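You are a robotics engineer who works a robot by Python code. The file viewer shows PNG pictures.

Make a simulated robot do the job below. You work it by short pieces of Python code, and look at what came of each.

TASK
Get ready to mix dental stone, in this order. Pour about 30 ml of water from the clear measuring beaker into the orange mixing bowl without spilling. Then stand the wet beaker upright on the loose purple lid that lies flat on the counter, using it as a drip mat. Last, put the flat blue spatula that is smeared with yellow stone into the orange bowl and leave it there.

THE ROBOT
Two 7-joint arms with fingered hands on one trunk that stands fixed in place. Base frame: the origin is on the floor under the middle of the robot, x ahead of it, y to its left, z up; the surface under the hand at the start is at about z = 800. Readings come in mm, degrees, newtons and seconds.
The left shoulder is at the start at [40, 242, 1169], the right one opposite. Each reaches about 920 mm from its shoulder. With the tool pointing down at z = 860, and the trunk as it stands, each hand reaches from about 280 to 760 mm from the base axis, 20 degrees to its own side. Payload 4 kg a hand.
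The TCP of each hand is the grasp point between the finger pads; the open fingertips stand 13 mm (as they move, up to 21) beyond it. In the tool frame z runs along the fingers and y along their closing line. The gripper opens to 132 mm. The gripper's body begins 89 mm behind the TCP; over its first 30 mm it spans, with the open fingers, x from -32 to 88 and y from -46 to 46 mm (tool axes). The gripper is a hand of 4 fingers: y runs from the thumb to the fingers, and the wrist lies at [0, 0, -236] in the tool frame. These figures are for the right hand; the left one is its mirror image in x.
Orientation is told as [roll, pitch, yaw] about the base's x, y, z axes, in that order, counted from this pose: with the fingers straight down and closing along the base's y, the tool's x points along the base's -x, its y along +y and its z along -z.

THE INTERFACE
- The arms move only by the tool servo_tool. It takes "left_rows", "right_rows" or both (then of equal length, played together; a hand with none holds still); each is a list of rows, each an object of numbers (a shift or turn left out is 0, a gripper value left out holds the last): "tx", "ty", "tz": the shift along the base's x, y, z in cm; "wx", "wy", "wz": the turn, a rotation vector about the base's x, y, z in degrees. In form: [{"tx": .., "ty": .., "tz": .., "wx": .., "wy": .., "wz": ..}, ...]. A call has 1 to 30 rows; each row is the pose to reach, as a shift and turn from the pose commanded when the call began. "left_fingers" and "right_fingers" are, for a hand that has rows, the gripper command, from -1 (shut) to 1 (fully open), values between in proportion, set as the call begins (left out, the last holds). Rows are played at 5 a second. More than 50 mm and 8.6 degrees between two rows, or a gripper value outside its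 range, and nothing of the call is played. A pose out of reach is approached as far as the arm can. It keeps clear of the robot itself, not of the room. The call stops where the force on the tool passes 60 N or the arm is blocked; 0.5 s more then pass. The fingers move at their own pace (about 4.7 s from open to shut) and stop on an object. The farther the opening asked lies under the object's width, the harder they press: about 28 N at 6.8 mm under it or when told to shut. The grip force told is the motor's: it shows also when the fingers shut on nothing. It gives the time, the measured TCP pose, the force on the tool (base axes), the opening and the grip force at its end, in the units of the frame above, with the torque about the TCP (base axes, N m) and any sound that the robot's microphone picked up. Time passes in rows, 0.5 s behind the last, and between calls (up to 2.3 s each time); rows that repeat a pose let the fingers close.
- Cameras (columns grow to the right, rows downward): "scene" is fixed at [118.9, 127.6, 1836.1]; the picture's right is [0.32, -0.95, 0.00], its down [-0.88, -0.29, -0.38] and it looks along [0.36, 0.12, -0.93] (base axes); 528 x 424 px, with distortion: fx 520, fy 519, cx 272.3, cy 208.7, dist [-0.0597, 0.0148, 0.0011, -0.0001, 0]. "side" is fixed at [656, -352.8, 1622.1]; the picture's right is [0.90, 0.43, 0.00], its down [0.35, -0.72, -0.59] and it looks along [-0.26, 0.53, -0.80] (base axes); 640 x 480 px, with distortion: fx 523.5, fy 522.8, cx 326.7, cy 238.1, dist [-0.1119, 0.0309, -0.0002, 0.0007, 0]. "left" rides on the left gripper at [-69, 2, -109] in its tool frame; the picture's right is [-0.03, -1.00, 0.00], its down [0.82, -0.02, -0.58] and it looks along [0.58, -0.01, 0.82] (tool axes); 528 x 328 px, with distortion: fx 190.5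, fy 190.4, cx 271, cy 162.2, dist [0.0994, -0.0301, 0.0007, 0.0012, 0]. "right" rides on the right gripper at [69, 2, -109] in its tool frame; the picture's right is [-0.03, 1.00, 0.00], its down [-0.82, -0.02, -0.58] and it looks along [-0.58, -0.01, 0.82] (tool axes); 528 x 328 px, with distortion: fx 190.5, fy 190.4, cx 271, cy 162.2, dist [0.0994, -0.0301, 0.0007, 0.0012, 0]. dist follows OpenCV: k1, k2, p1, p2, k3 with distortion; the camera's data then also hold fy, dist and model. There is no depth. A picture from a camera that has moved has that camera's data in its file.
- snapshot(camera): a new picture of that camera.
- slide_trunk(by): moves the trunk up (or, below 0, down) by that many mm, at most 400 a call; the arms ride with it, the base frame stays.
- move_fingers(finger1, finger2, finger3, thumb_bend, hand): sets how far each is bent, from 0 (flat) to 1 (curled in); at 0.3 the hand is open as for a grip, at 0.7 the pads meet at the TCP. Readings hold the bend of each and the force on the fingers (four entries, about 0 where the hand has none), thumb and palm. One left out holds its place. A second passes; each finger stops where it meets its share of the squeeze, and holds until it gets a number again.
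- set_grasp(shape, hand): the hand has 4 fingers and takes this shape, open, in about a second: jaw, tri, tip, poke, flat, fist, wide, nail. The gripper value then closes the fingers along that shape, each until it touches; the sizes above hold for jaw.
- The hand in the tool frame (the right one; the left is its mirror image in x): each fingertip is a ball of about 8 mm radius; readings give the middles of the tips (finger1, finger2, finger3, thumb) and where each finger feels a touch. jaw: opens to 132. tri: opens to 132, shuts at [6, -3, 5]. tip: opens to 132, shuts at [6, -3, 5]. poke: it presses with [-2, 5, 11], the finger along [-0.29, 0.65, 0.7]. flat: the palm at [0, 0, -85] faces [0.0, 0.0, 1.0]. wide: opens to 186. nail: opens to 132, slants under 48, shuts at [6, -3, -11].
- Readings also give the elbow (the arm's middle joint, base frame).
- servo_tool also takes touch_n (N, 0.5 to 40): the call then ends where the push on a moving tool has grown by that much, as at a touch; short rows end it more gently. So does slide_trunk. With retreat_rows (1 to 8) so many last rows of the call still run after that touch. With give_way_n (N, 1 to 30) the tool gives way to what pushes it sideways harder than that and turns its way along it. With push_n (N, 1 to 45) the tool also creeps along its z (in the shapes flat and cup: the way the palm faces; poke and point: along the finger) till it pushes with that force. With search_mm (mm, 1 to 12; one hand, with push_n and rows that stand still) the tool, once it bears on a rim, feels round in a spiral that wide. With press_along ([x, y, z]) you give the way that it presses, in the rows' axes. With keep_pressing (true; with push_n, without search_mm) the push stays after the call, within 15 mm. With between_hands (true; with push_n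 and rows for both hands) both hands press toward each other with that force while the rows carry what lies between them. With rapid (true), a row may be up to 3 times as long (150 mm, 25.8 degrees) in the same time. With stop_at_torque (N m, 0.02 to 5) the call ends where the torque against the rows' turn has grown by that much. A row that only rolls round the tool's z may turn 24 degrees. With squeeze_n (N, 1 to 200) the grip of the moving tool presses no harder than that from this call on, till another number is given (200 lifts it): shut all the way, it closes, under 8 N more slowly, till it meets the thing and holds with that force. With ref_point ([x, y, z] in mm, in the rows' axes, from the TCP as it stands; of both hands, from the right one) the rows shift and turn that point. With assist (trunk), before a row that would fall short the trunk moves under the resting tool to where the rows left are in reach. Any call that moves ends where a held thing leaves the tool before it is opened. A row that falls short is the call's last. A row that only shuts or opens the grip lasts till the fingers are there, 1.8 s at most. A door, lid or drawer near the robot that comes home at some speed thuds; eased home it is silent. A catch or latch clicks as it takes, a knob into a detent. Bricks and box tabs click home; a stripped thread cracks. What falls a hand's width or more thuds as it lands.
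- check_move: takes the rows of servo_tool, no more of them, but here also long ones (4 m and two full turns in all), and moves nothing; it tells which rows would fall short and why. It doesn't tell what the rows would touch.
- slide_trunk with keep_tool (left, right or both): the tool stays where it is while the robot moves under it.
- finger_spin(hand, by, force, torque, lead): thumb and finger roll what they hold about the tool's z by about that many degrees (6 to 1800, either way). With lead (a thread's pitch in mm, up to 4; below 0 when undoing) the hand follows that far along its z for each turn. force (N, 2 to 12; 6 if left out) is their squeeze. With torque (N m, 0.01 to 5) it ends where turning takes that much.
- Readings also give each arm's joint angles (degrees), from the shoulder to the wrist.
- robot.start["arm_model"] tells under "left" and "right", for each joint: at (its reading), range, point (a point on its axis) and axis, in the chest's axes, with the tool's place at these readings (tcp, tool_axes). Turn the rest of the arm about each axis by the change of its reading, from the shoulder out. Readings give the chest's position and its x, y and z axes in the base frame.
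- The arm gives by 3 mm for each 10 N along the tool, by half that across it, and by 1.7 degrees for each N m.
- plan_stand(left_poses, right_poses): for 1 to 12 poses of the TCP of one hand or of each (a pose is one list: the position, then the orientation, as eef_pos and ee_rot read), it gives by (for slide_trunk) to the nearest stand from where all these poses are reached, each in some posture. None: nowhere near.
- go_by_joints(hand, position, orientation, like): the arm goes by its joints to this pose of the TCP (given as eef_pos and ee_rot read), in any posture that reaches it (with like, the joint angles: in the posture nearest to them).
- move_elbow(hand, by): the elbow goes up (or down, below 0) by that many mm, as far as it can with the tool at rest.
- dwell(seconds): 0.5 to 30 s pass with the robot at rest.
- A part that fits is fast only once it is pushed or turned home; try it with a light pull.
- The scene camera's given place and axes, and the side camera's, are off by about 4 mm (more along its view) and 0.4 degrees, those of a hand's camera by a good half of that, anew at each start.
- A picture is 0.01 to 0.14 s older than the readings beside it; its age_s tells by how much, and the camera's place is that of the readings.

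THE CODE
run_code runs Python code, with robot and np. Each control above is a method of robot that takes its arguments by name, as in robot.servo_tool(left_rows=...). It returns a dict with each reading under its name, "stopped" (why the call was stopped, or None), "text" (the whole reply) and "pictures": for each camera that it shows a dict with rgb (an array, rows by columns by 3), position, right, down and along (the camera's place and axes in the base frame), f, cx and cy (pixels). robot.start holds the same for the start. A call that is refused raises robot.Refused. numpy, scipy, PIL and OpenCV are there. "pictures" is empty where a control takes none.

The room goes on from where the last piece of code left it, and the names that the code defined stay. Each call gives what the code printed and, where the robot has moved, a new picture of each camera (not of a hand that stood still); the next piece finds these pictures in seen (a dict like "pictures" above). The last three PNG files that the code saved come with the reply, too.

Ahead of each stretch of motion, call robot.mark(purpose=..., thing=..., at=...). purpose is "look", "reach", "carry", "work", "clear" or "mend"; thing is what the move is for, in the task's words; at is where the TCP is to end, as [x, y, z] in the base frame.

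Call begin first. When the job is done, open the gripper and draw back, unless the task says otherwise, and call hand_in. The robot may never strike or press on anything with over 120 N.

Request:
begin()

```text
The code runs in /workdir/runs/start0.
t: 0.0
left_eef_pos: [452.2, 472.4, 1210.6]
left_ee_rot: [0.0, 0.0, 0.0]
left_ft_force: [0.5, 0.5, 0.0]
left_wrist_torque: [-0.02, -0.01, 0.04]
left_width: 131.8
left_gripper_force: 0.0
left_shape: jaw
left_bend: [0.3, 0.3, 0.3, 0.3]
left_finger forces: [0.1, 0.0, 0.0, 0.0, 0.1, 0.0]
left_fingertips: [[-18.3, 73.0, 4.3], [18.4, 73.5, 5.7], [18.3, -74.1, 5.4], [-18.8, -72.9, 5.5]]
left_joint angles: [143.9, 63.3, -111.8, 83.4, -71.0, 115.2, -69.8]
left_elbow: [170.3, 545.7, 1302.8]
right_eef_pos: [470.8, 39.2, 1212.3]
right_ee_rot: [-0.1, 0.1, 0.0]
right_ft_force: [0.1, 0.1, -0.2]
right_wrist_torque: [-0.01, -0.04, 0.0]
right_width: 131.9
right_gripper_force: 0.1
right_shape: jaw
right_bend: [0.3, 0.3, 0.3, 0.3]
right_finger forces: [0.0, 0.1, 0.1, 0.1, 0.1, 0.1]
right_fingertips: [[18.3, 74.7, 5.1], [-17.8, 74.2, 4.2], [-18.1, -74.4, 5.0], [17.9, -74.0, 5.8]]
right_joint angles: [115.1, 3.7, -70.4, 72.5, 105.1, -115.2, -14.2]
right_elbow: [366.3, -235.9, 1302.9]
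trunk travel left (down, up): [-396.0, 359.0]
chest position: [20.9, -0.3, 1169.2]
chest axes: [[0.997, 0.0, -0.078], [0.0, 1.0, -0.0001], [0.078, 0.0001, 0.997]]
at 0 s; pictures: scene, right, left, side
```

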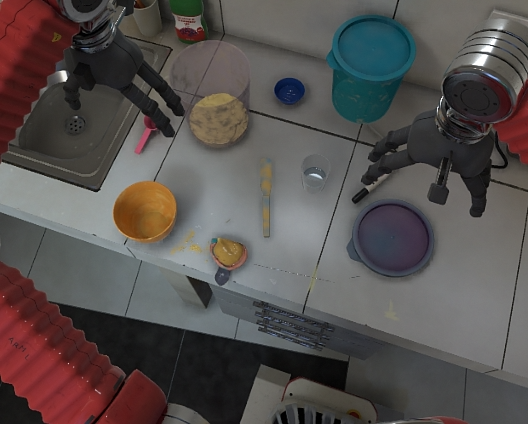

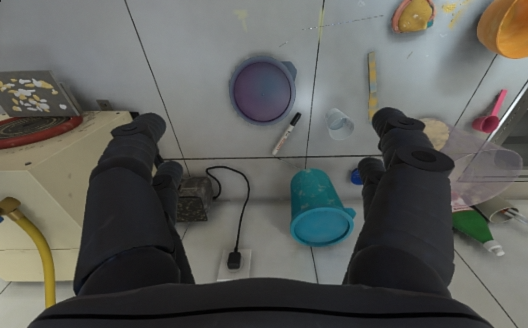

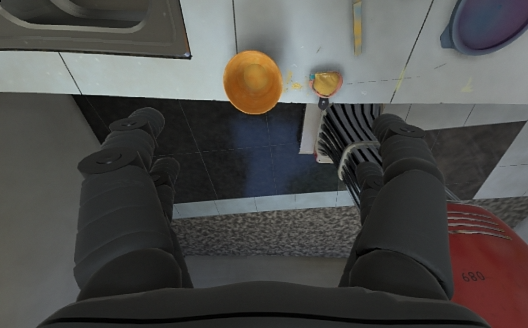

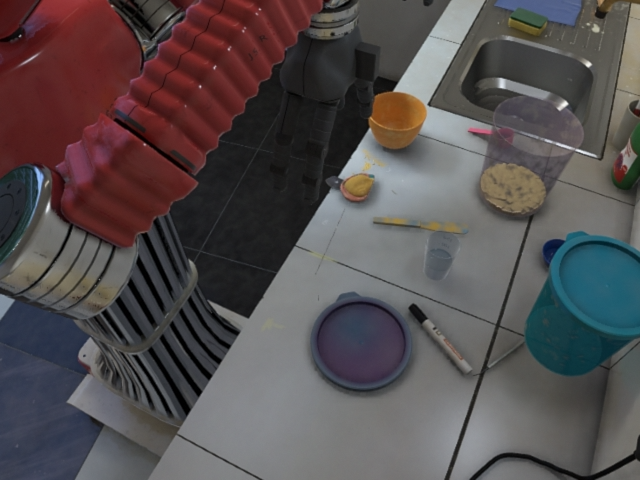

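```python
import numpy as np, cv2
from PIL import Image
S=robot.start
print(S.keys())
print(S['arm_model'])
P0=S['pictures']
for k,v in P0.items():
    print(k,{a:(b if a!='rgb' else b.shape) for a,b in v.items()})
def crop(p,box,sc,name):
    im=Image.fromarray(np.asarray(p['rgb']).astype(np.uint8)).crop(box)
    im=im.resize((int(im.width*sc),int(im.height*sc)),Image.BICUBIC); im.save(name)
crop(P0['scene'],(90,110,450,310),4,'a.png')
crop(P0['side'],(290,80,560,400),4,'b.png')
crop(P0['right'],(200,0,528,200),4,'c.png')
```

```text
dict_keys(['stopped', 'text', 't', 'left_eef_pos', 'left_ee_rot', 'left_ft_force', 'left_wrist_torque', 'left_width', 'left_gripper_force', 'left_shape', 'left_bend', 'left_finger forces', 'left_fingertips', 'left_joint angles', 'left_elbow', 'right_eef_pos', 'right_ee_rot', 'right_ft_force', 'right_wrist_torque', 'right_width', 'right_gripper_force', 'right_shape', 'right_bend', 'right_finger forces', 'right_fingertips', 'right_joint angles', 'right_elbow', 'trunk travel left (down, up)', 'chest position', 'chest axes', 'pictures', 'arm_model'])
{'left': {'at': [143.89, 63.27, -111.77, 83.42, -70.96, 115.21, -69.76], 'range': [[-66.0, 170.0], [-23.0, 147.0], [-147.0, 147.0], [2.0, 144.0], [-164.0, 164.0], [-115.0, 115.0], [-172.0, 172.0]], 'point': [[18.9, 170.3, 1.5], [18.9, 242.3, 1.5], [47.0, 337.1, 40.0], [136.8, 545.2, 144.0], [227.1, 541.4, 204.8], [407.5, 472.0, 313.8], [411.8, 472.0, 259.0]], 'axis': [[0.0, -1.0, -0.0001], [-0.8084, 0.0, 0.5886], [-0.2648, -0.8931, -0.3637], [0.5558, 0.1669, -0.8144], [-0.8132, 0.3127, -0.4909], [0.3446, 0.9384, 0.0268], [-0.078, 0.0002, 0.997]], 'slides': [False, False, False, False, False, False, False], 'tcp': [426.0, 472.0, 78.2], 'tool_axes': [[-0.997, -0.0002, -0.078], [-0.0002, 1.0, -0.0002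], [0.078, -0.0002, -0.997]]}, 'right': {'at': [115.08, 3.7, -70.38, 72.52, 105.07, -115.2, -14.2], 'range': [[-66.0, 170.0], [-23.0, 147.0], [-147.0, 147.0], [2.0, 144.0], [-164.0, 164.0], [-115.0, 115.0], [-172.0, 172.0]], 'point': [[18.9, -170.5, 1.4], [18.9, -242.5, 1.4], [114.7, -249.3, 46.4], [335.6, -236.3, 161.4], [382.7, -155.3, 217.0], [424.4, 39.4, 315.0], [428.6, 39.4, 260.2]], 'axis': [[0.0, -1.0, -0.0001], [0.4246, 0.0001, -0.9054], [0.9035, -0.0645, 0.4237], [-0.4196, -0.3351, 0.8436], [0.1879, 0.8772, 0.4418], [0.9666, -0.2449, 0.0753], [0.0777, 0.0001, -0.997]], 'slides': [False, False, False, False, False, False, False], 'tcp': [442.7, 39.4, 79.4], 'tool_axes': [[-0.997, -0.0004, -0.0777], [-0.0004, 1.0, 0.0], [0.0777, 0.0001, -0.997]]}}
scene {'position': array([ 118.9,  127.6, 1836.1]), 'right': array([ 0.3163, -0.9486,  0.    ]), 'down': array([-0.8792, -0.2932, -0.3755]), 'along': array([ 0.3562,  0.1188, -0.9268]), 'f': 520.0, 'cx': 272.3, 'cy': 208.7, 'fy': 519.0, 'dist': array([-0.0597,  0.0148,  0.0011, -0.0001,  0.    ]), 'model': 'radial', 'age_s': 0.041, 'rgb': (424, 528, 3)}
right {'position': array([ 400.8,   41.6, 1319.6]), 'right': array([ 2.470e-02,  9.997e-01, -7.000e-04]), 'down': array([ 0.8167, -0.0197,  0.5767]), 'along': array([ 0.5765, -0.0148, -0.8169]), 'f': 190.5, 'cx': 271.0, 'cy': 162.2, 'fy': 190.4, 'dist': array([ 0.0994, -0.0301,  0.0007,  0.0012,  0.    ]), 'model': 'radial', 'age_s': 0.051, 'rgb': (328, 528, 3)}
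left {'position': array([ 522.6,  473.8, 1319.8]), 'right': array([ 2.530e-02, -9.997e-01, -1.000e-04]), 'down': array([-0.8158, -0.0207,  0.578 ]), 'along': array([-0.5778, -0.0146, -0.816 ]), 'f': 190.5, 'cx': 271.0, 'cy': 162.2, 'fy': 190.4, 'dist': array([ 0.0994, -0.0301,  0.0007,  0.0012,  0.    ]), 'model': 'radial', 'age_s': 0.037, 'rgb': (328, 528, 3)}
side {'position': array([ 656. , -352.8, 1622.1]), 'right': array([0.9005, 0.4349, 0.    ]), 'down': array([ 0.35  , -0.7245, -0.5938]), 'along': array([-0.2583,  0.5347, -0.8046]), 'f': 523.5, 'cx': 326.7, 'cy': 238.1, 'fy': 522.8, 'dist': array([-0.1119,  0.0309, -0.0002,  0.0007,  0.    ]), 'model': 'radial', 'age_s': 0.076, 'rgb': (480, 640, 3)}
at 0 s; pictures: a.png, b.png, c.png
```

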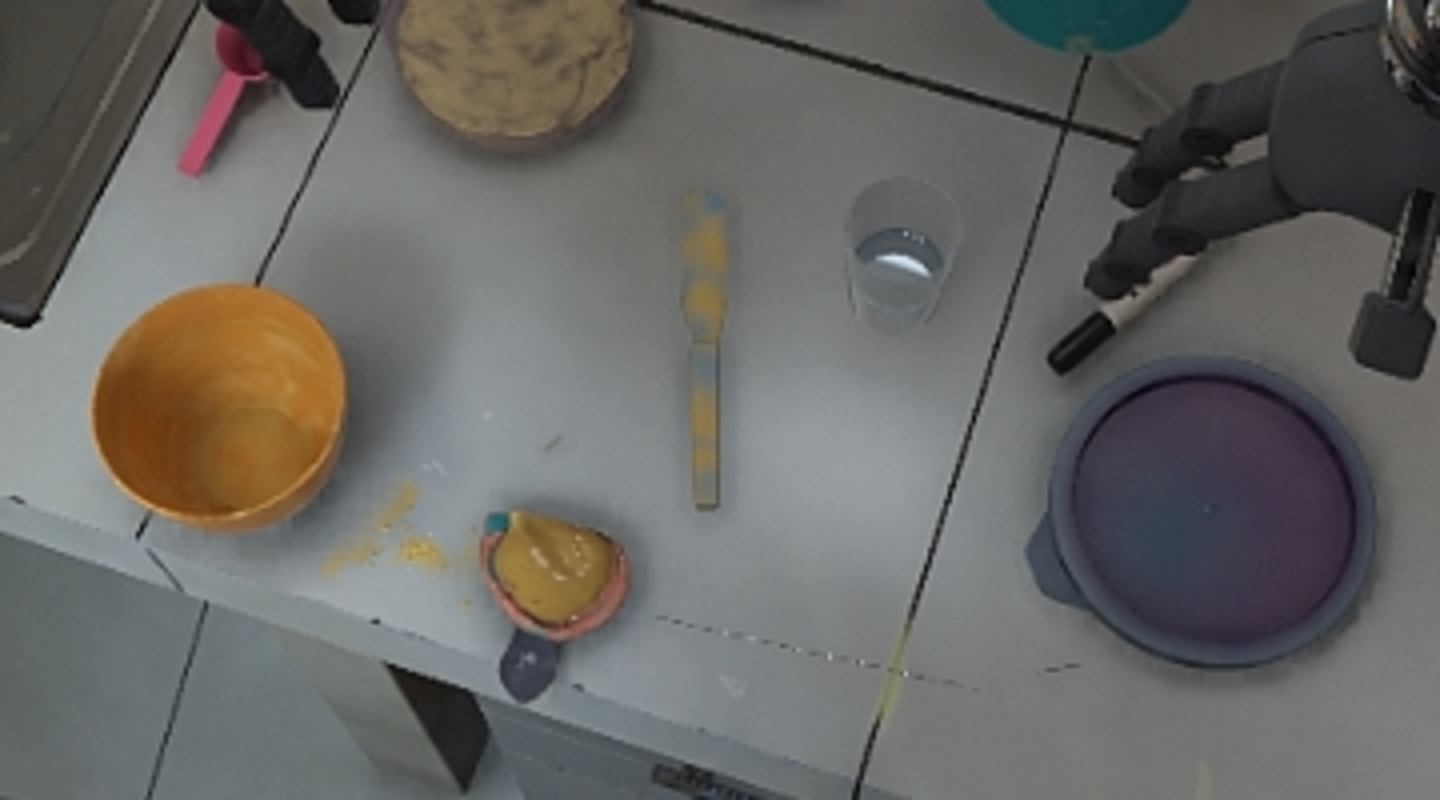

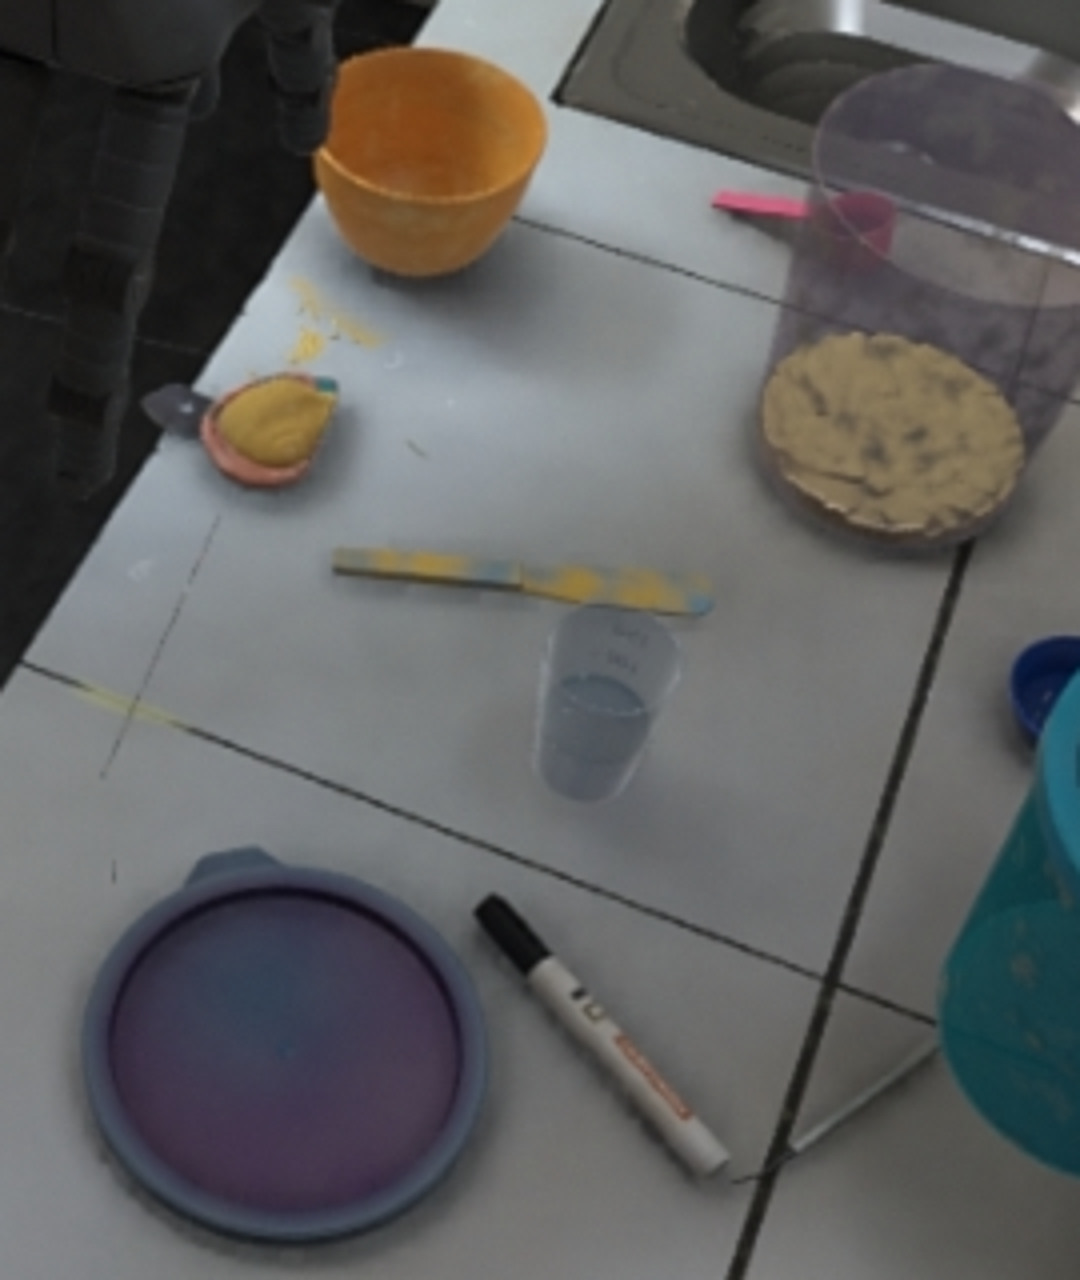

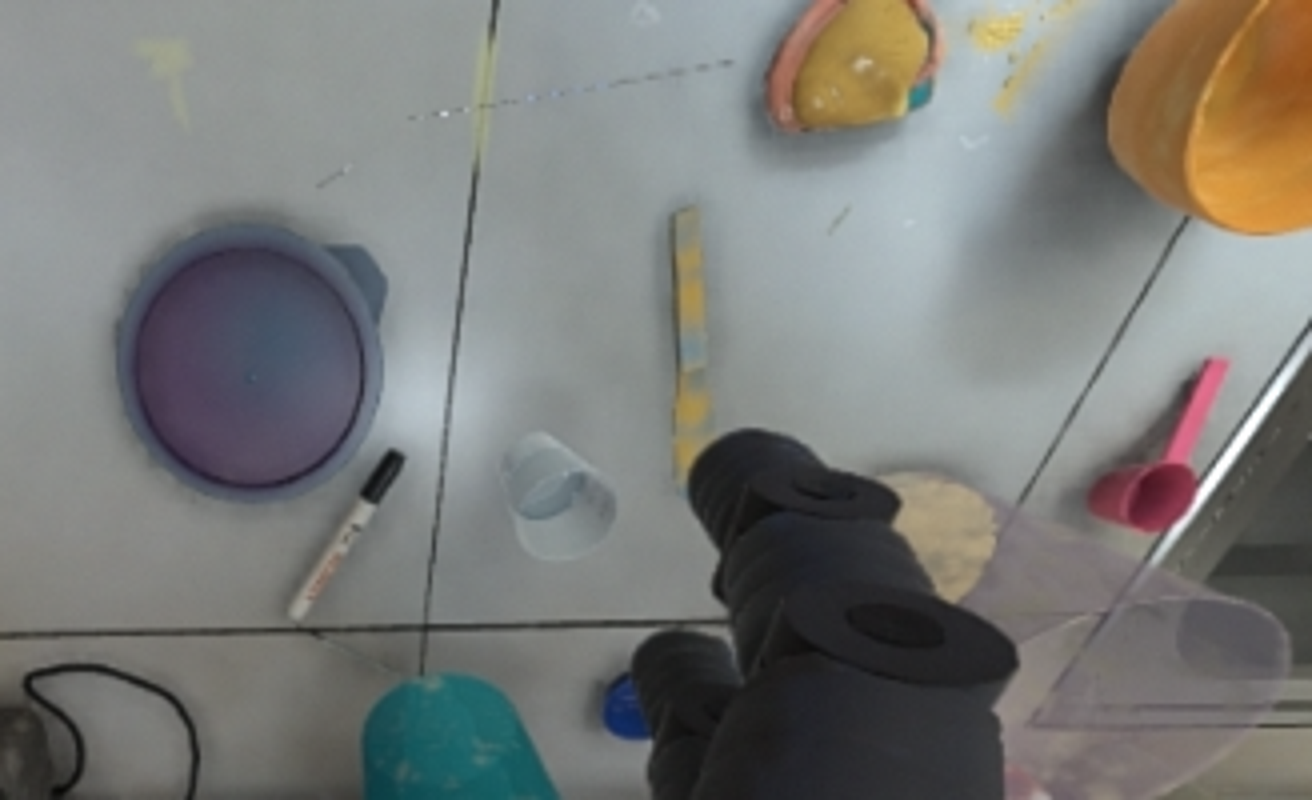

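```python
from scipy.spatial.transform import Rotation as Rot
from scipy.optimize import least_squares
def Kd(p): return np.array([[p['f'],0,p['cx']],[0,p.get('fy',p['f']),p['cy']],[0,0,1.]]),np.asarray(p['dist'],float)
def Rc(p):
    M=np.array([p['right'],p['down'],p['along']],float)
    u,s,vt=np.linalg.svd(M); return u@vt
def ray(p,u,v):
    K,d=Kd(p)
    x=cv2.undistortPointsIter(np.array([[[u,v]]],float),K,d,None,None,(3,100,1e-10))[0,0]
    r=Rc(p).T@np.array([x[0],x[1],1]); return np.asarray(p['position'],float),r/np.linalg.norm(r)
def onz(p,u,v,z):
    o,r=ray(p,u,v); return o+r*(z-o[2])/r[2]
def proj(p,X):
    K,d=Kd(p); X=np.atleast_2d(X).astype(float)
    Xc=(X-p['position'])@Rc(p).T
    return cv2.projectPoints(Xc,np.zeros(3),np.zeros(3),K,d)[0][:,0]
def tri(obs):
    A=np.zeros((3,3));b=np.zeros(3);rs=[]
    for p,u,v in obs:
        o,r=ray(p,u,v);M=np.eye(3)-np.outer(r,r);A+=M;b+=M@o;rs.append((o,M))
    X=np.linalg.solve(A,b)
    return X.round(1),[round(float(np.linalg.norm(M@(X-o))),1) for o,M in rs]
def avg(cam,n=8):
    ps=[robot.snapshot(camera=cam)['pictures'][cam] for _ in range(n)]
    p=dict(ps[-1]); p['rgb']=np.mean([np.asarray(q['rgb'],float) for q in ps],0); return p
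A0={c:avg(c) for c in ['scene','side','right','left']}
def crop(p,box,sc,name,stretch=False,pts=None):
    a=np.asarray(p['rgb'],np.float32)[box[1]:box[3],box[0]:box[2]]
    if stretch:
        lo,hi=np.percentile(a,[1,99]); a=(a-lo)/(hi-lo)*255
    a=cv2.resize(a,None,fx=sc,fy=sc,interpolation=cv2.INTER_CUBIC)
    a=np.ascontiguousarray(np.clip(a,0,255).astype(np.uint8))
    if pts is not None:
        for q in proj(p,pts):
            cv2.circle(a,(int(round((q[0]-box[0]+.5)*sc-.5)),int(round((q[1]-box[1]+.5)*sc-.5))),1,(255,0,0),-1)
    Image.fromarray(a).save(name)
crop(A0['scene'],(290,145,340,205),16,'a.png',True)
crop(A0['side'],(410,220,470,290),16,'b.png',True)
crop(A0['right'],(315,100,365,150),16,'c.png',True)
print(robot.snapshot(camera='side')['text'])
```

```text
taken
at 0 s; pictures: a.png, b.png, c.png
```

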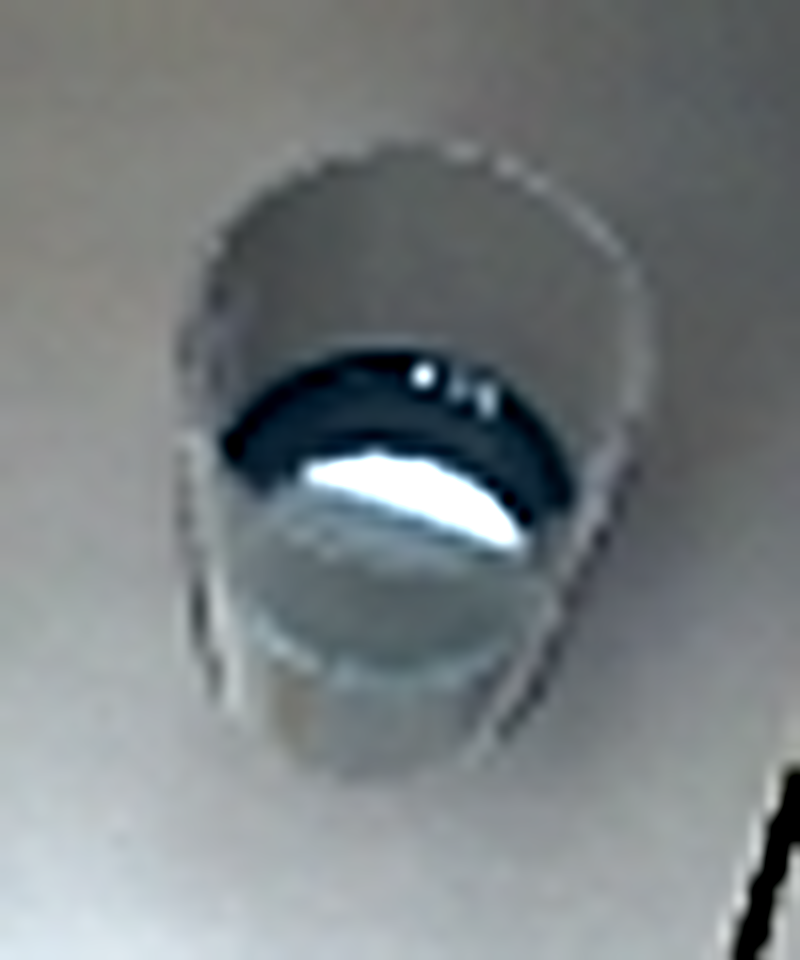

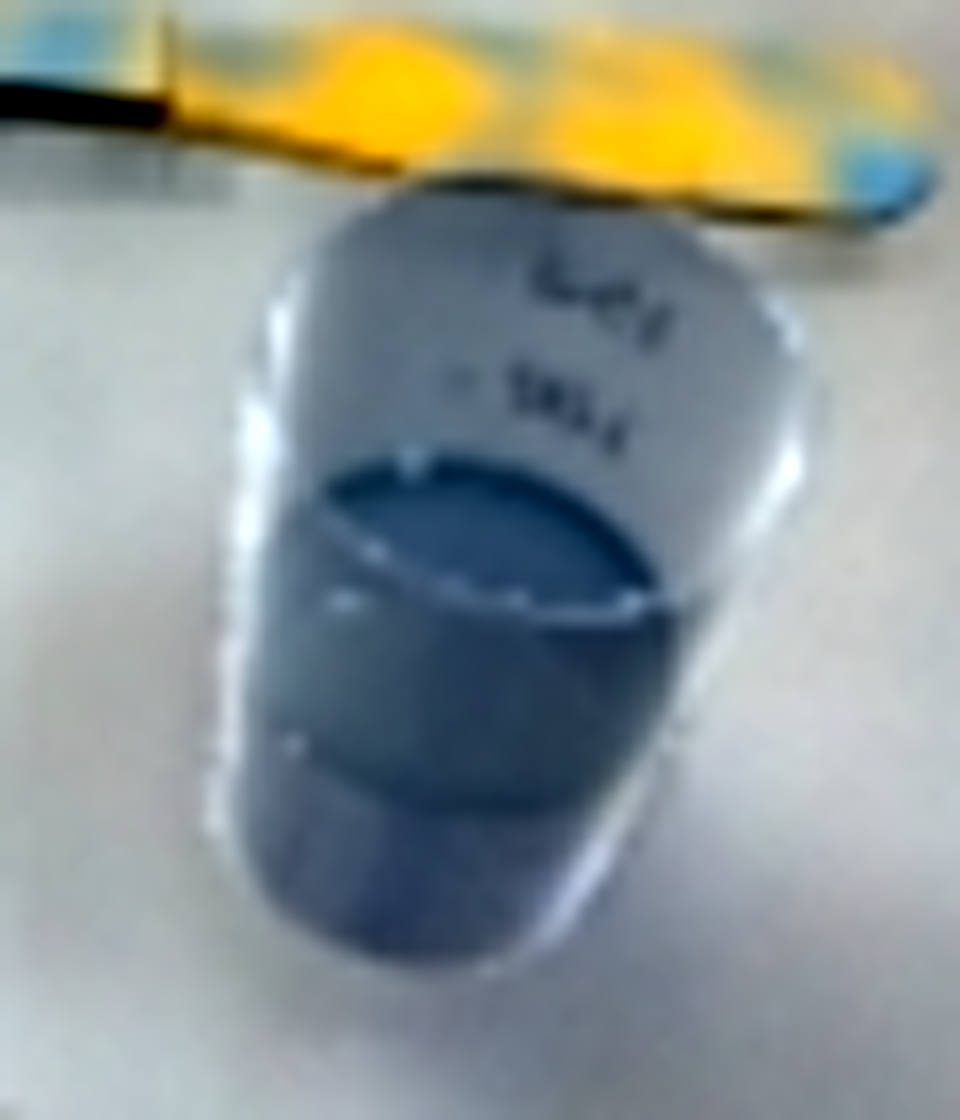

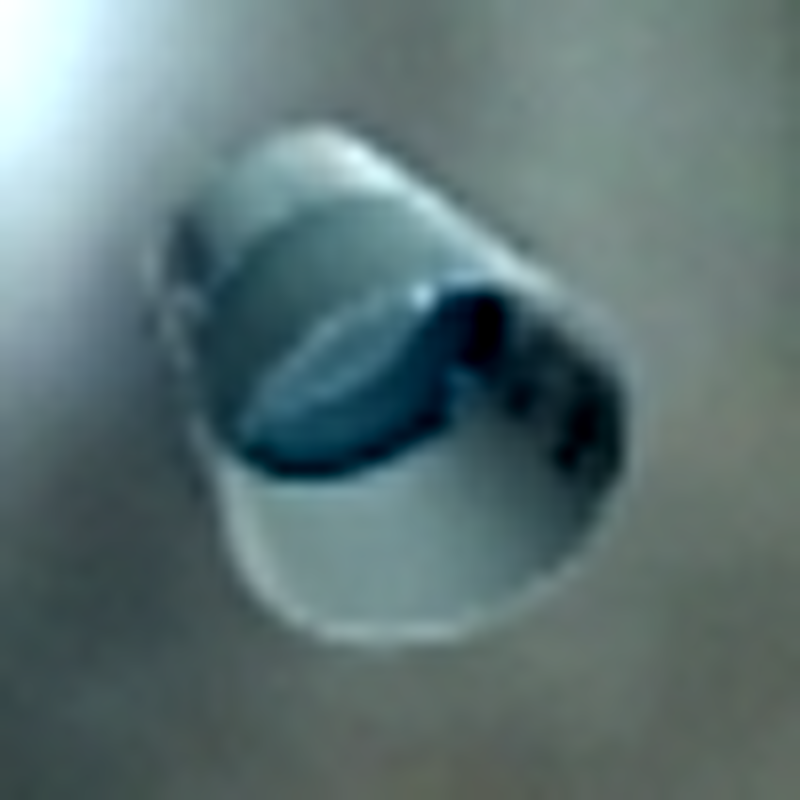

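```python
crop(A0['scene'],(100,100,450,330),5,'a.png',True)
crop(A0['side'],(250,80,560,400),5,'b.png',True)
crop(A0['right'],(210,0,528,180),5,'c.png',True)
```

```text
at 0 s; pictures: a.png, b.png, c.png
```

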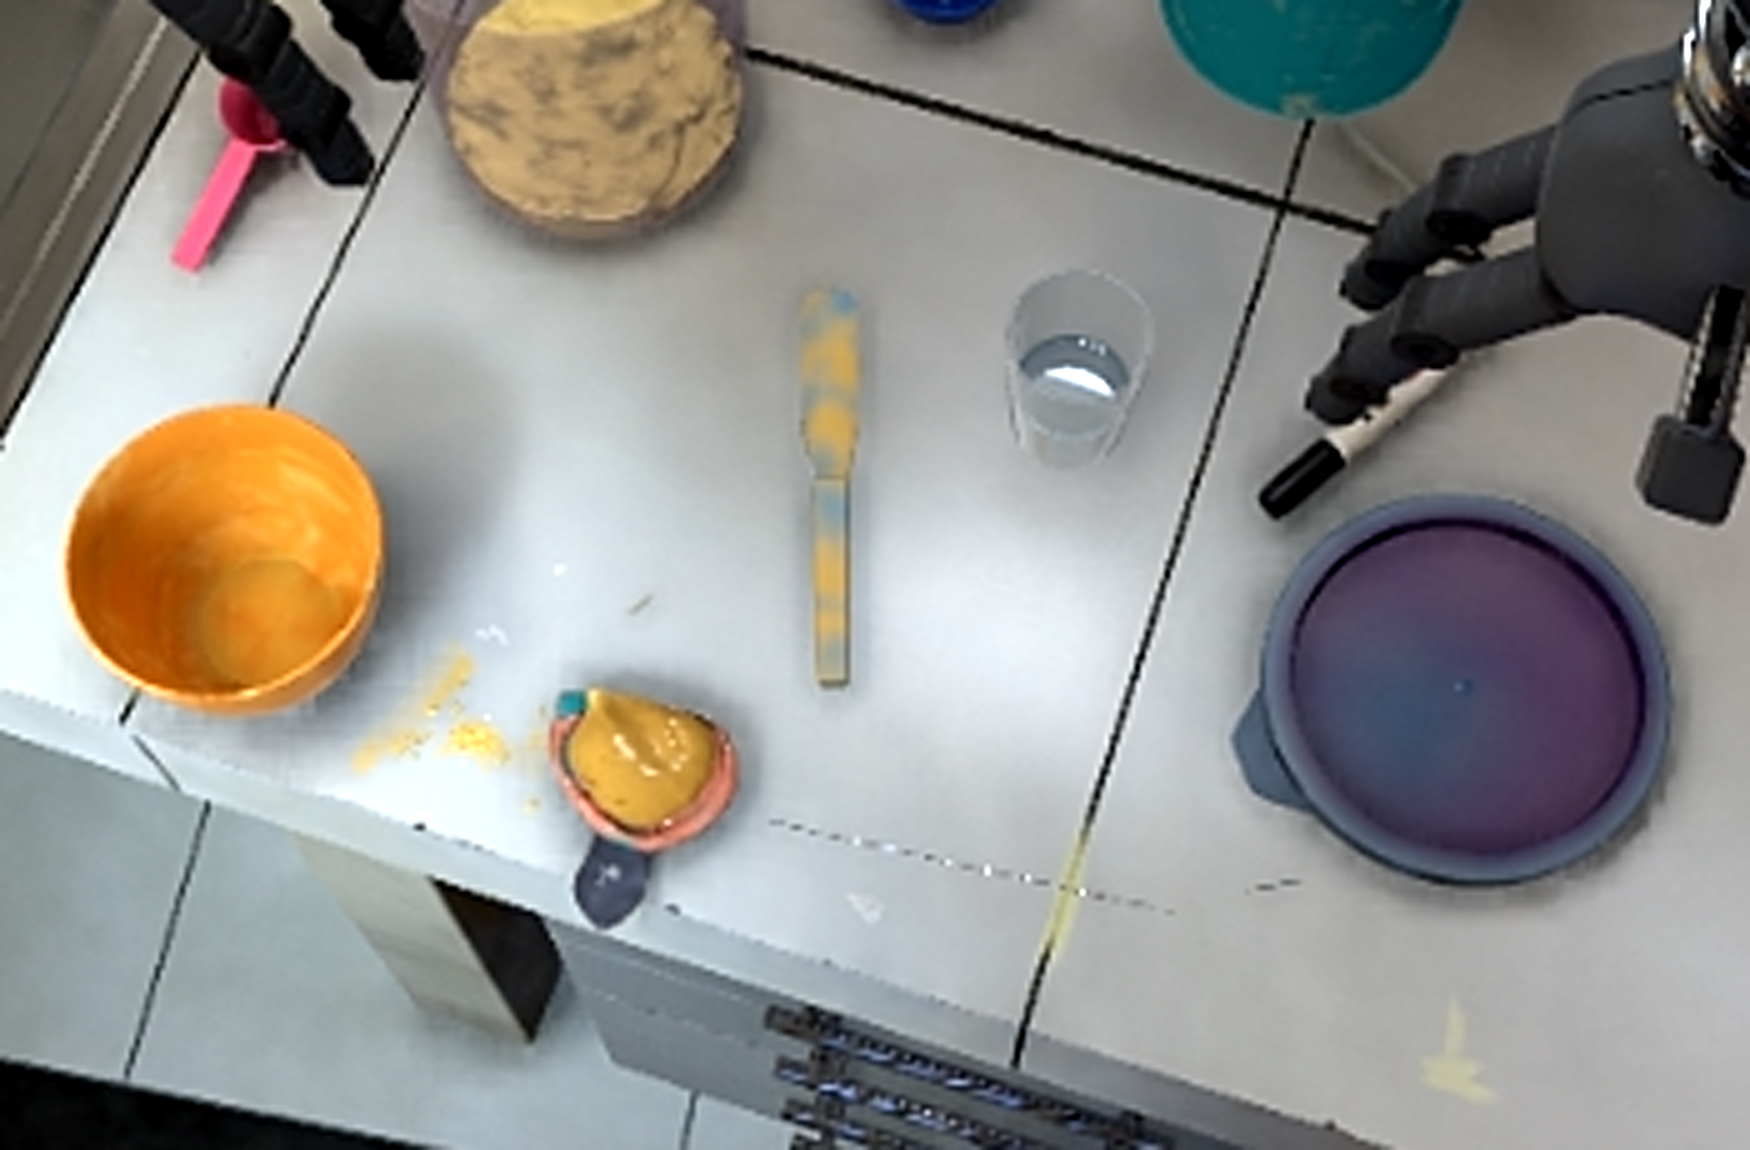

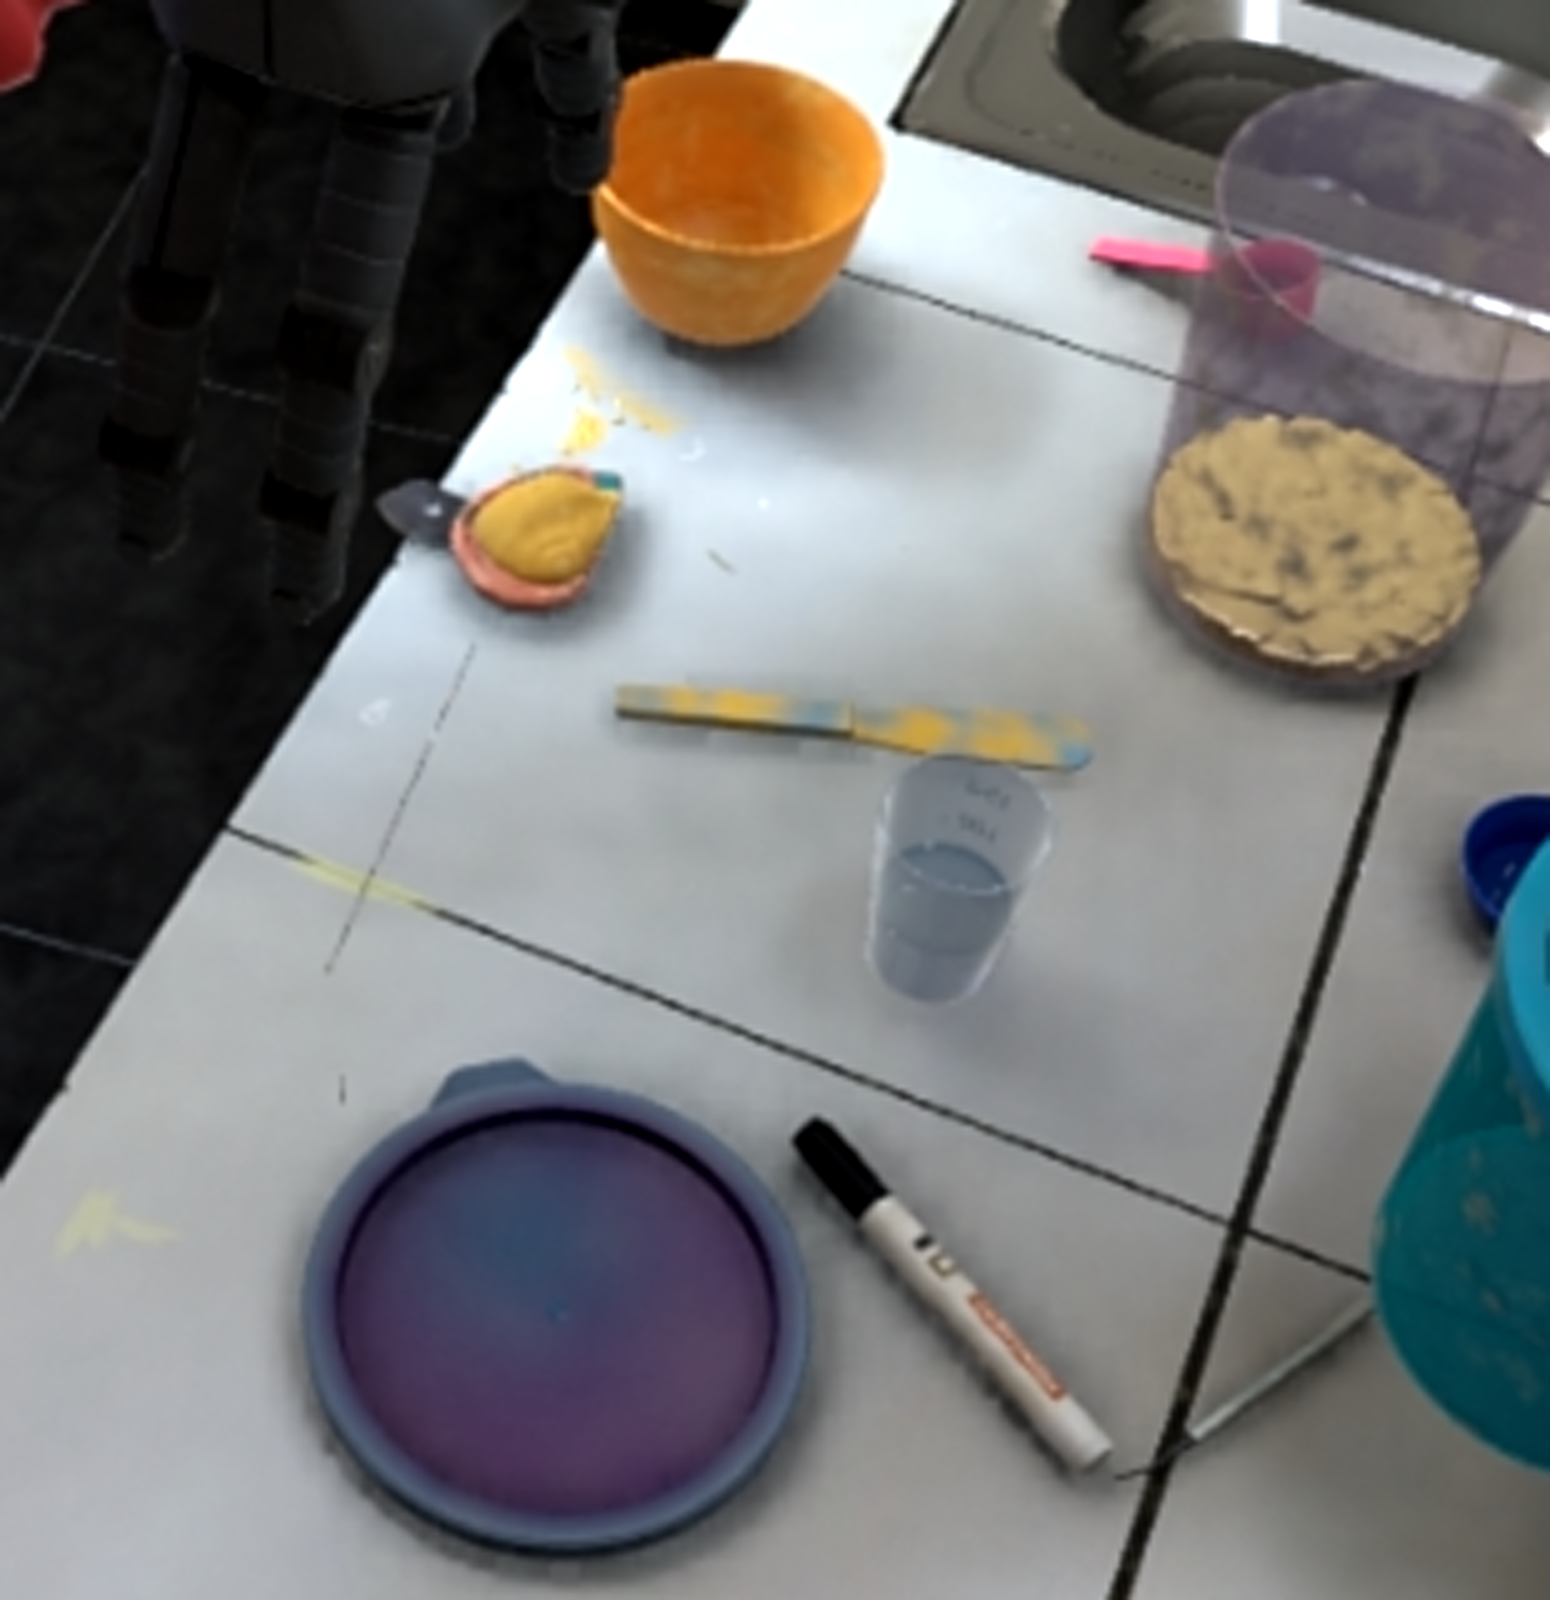

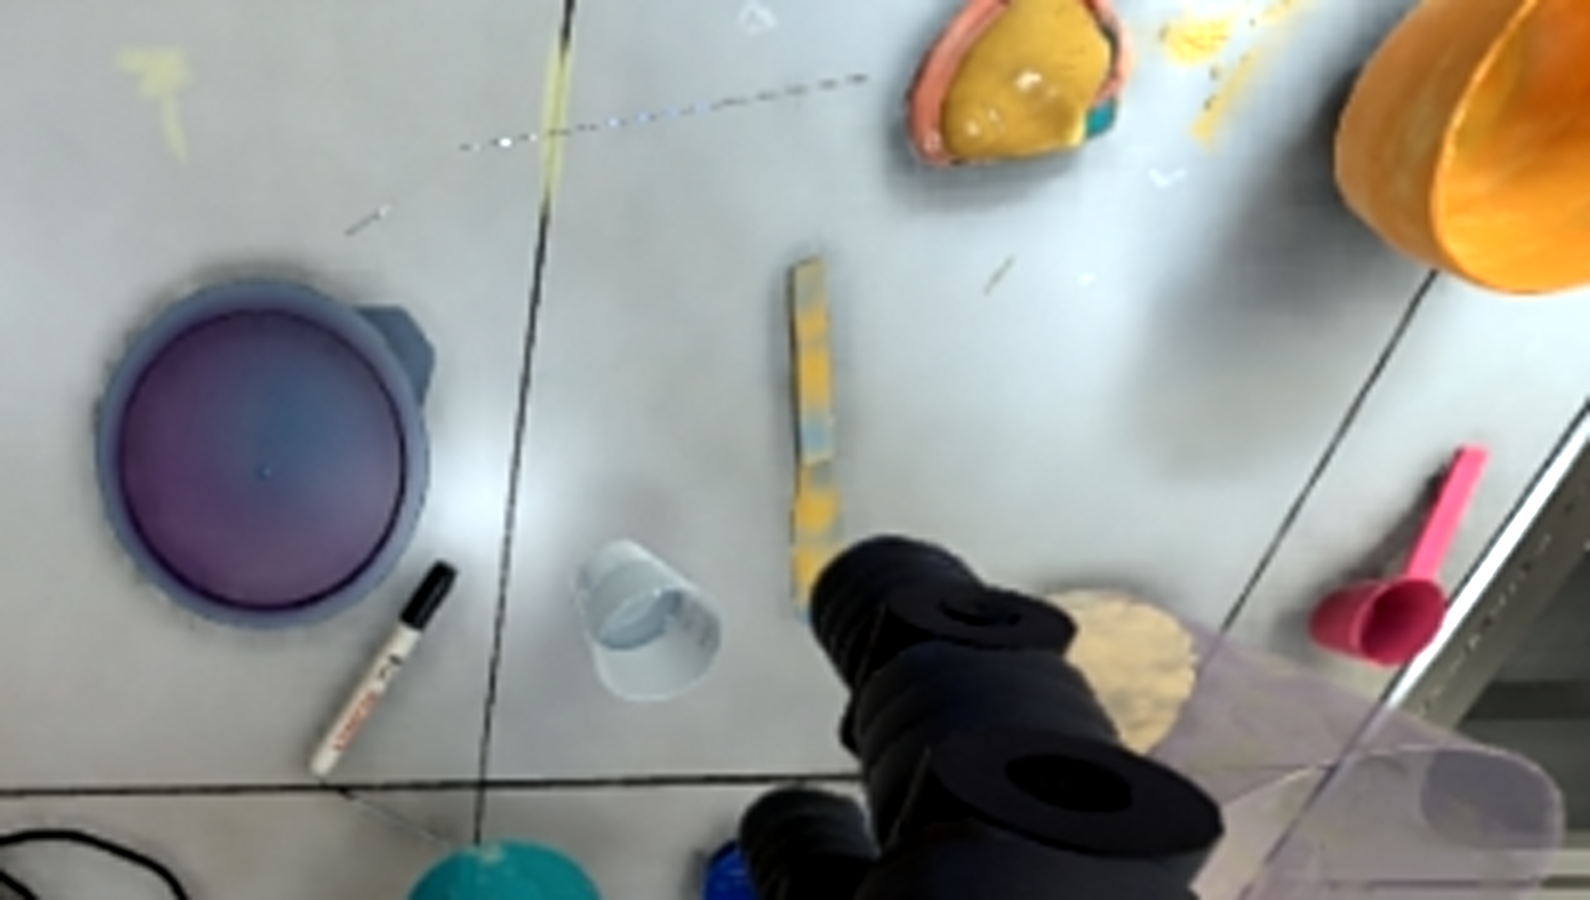

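```python
def px(box,sc,u,v): return (box[0]+(u+.5)/sc-.5, box[1]+(v+.5)/sc-.5)
bx={'scene':(100,100),'side':(250,80),'right':(210,0)}
F={
'cross':{'scene':(1283,207),'side':(1238,1229),'right':(483,785)},
'scr':{'scene':(1068,888),'side':(367,884),'right':(553,133)},
'dot':{'scene':(559,569),'side':(764,503),'right':(1086,279)},
'tick':{'scene':(641,604),'side':(721,562),'right':(1000,275)},
'tick2':{'scene':(1275,886),'side':(342,1088),'right':(368,221)},
'tri':{'scene':(866,907),'side':(375,712),'right':(757,18)},
'liddot':{'scene':(1463,686),'side':(557,1311),'right':(265,471)},
'spend':{'scene':(832,684),'side':(617,697),'right':(807,261)},
'spneck':{'scene':(831,481),'side':(851,717),'right':(816,460)},
'teal':{'scene':(571,702),'side':(609,482),'right':(1101,121)},
'pink':{'scene':(185,266),'side':(1095,248),'right':(1474,448)},
}
for k,f in F.items():
    print(k,tri([(A0[c],*px(bx[c],5,*f[c])) for c in f]),[onz(A0[c],*px(bx[c],5,*f[c]),800).round(0)[:2] for c in f])
crop(A0['left'],(170,0,528,130),5,'a.png',True)
```

```text
cross (array([737.9, 139.8, 812. ]), [11.3, 7.2, 5.2]) [array([736., 132.]), array([745., 152.]), array([748., 147.])]
scr (array([405.6, 140.6, 810.8]), [10.9, 4.6, 6.4]) [array([400., 133.]), array([405., 151.]), array([411., 147.])]
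dot (array([470.5, 383.2, 814. ]), [10.4, 6.0, 4.7]) [array([466., 381.]), array([471., 402.]), array([477., 395.])]
tick (array([466.4, 344.8, 814.4]), [10.6, 5.5, 5.3]) [array([462., 342.]), array([466., 363.]), array([473., 356.])]
tick2 (array([434.2,  61.9, 803.3]), [11.4, 4.2, 7.3]) [array([428.,  53.]), array([436.,  67.]), array([439.,  68.])]
tri (array([372.8, 215.5, 811.1]), [11.2, 4.5, 7.0]) [array([366., 209.]), array([371., 228.]), array([378., 223.])]
liddot (array([539. ,  10.5, 812.6]), [11.6, 5.3, 6.4]) [array([536.,   0.]), array([541.,  20.]), array([546.,  15.])]
spend (array([456.2, 257.2, 819.2]), [10.7, 5.7, 5.1]) [array([453., 253.]), array([455., 277.]), array([463., 269.])]
spneck (array([541.9, 286.1, 821.1]), [10.0, 6.3, 3.7]) [array([541., 283.]), array([544., 308.]), array([551., 299.])]
teal (array([412.4, 354.4, 827.5]), [10.4, 5.1, 5.7]) [array([411., 354.]), array([406., 384.]), array([419., 374.])]
pink (array([551.6, 591.9, 818.5]), [9.7, 7.6, 3.2]) [array([550., 594.]), array([553., 624.]), array([561., 612.])]
at 0 s; pictures: a.png
```

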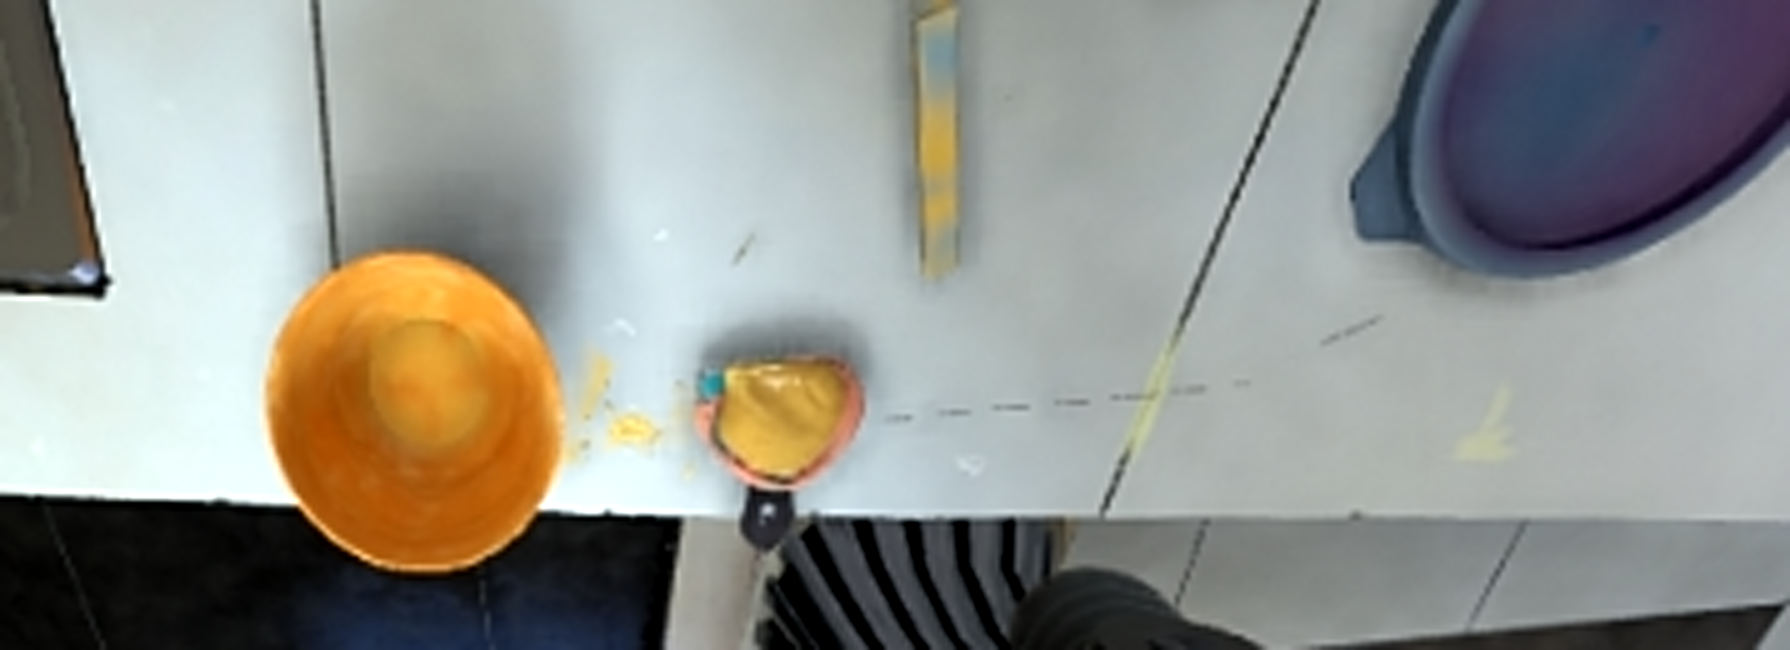

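```python
bx['left']=(170,0)
for k,v in {'scr':(1153,396),'dot':(660,235),'tick':(744,249),'tick2':(1352,331),'tri':(971,465),'liddot':(1650,35),'spend':(939,272),'spneck':(937,14),'teal':(712,385)}.items(): F[k]['left']=v
def adj(p,d):
    q=dict(p); R=Rot.from_rotvec(np.radians(d[3:6])).as_matrix()
    M=Rc(p)@R.T
    q['position']=np.asarray(p['position'])+d[:3]; q['right'],q['down'],q['along']=M; return q
R0=np.diag([-1.,1,-1])
def Rtool(rpy): return Rot.from_euler('xyz',rpy,degrees=True).as_matrix()@R0
def rpy_of(R): return Rot.from_matrix(R@R0.T).as_euler('xyz',degrees=True)
cams=['scene','side','right','left']; names=list(F)
flat=['cross','scr','dot','tick','tick2','tri']
extra=[]
def res(x):
    r=[];C={}
    for i,c in enumerate(cams):
        d=x[6*i:6*i+6]; C[c]=adj(A0[c],d); s=1 if i<2 else .55
        r+=list(d[:3]/(4*s))+list(d[3:]/(.4*s))
    zc=x[24]; r.append((zc-800)/5)
    for j,k in enumerate(names):
        X=x[25+3*j:28+3*j]
        for c in F[k]: r+=list((proj(C[c],X)[0]-px(bx[c],5,*F[k][c]))/.4)
        if k in flat: r.append((X[2]-zc)/.3)
    for c,X,uv in extra: r+=list((proj(C[c],X)[0]-uv)/1.0)
    return np.array(r)
x0=np.r_[np.zeros(24),800,np.concatenate([onz(A0['right'],*px(bx['right'],5,*F[k]['right']),800) for k in names])]
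sol=least_squares(res,x0,loss='soft_l1');x=sol.x
print(x[:24].reshape(4,6).round(2),x[24],sol.cost)
for j,k in enumerate(names): print(k,x[25+3*j:28+3*j].round(1))
C0={c:adj(A0[c],x[6*i:6*i+6]) for i,c in enumerate(cams)}
tips=np.vstack([np.array(S[h+'_eef_pos'])+np.array(S[h+'_fingertips'])@Rtool(S[h+'_ee_rot']).T for h in['left','right']])
def balls(p,cs,r=8):
    out=[]
    for c in cs:
        d=c-p['position'];d/=np.linalg.norm(d);a=np.cross(d,[1,0,0]);a/=np.linalg.norm(a);b=np.cross(d,a)
        out+=[c+r*(a*np.cos(t)+b*np.sin(t)) for t in np.linspace(0,6.28,24)]
    return np.array(out)
def gam(p,g=.5):
    q=dict(p);q['rgb']=255*(np.asarray(p['rgb'],float)/255)**g;return q
crop(gam(C0['scene']),(50,60,200,150),8,'a.png',pts=balls(C0['scene'],tips))
crop(gam(C0['scene']),(350,130,500,230),8,'b.png',pts=balls(C0['scene'],tips))
crop(gam(C0['side'],.4),(260,80,390,220),8,'c.png',pts=balls(C0['side'],tips))
```

```text
[[ 0.9   3.05  2.16  0.66 -0.47  0.23]
 [ 1.01  0.1  -1.22 -0.22 -0.23 -0.29]
 [ 0.25  0.43  1.49  0.04 -0.05  0.03]
 [-0.87 -1.41 -0.83 -0.05  0.11 -0.03]] 795.0222356490605 14.804356300916371
cross [752.7 149.6 795. ]
scr [411.7 149.4 795.1]
dot [478.5 400.4 795. ]
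tick [474.2 361.  795. ]
tick2 [440.   68.9 794.9]
tri [378.3 226.2 795. ]
liddot [547.7  15.9 801.7]
spend [464.1 270.5 800.3]
spneck [552.3 300.5 802.5]
teal [418.9 369.7 809.9]
pink [562.6 617.3 798. ]
at 0 s; pictures: a.png, b.png, c.png
```

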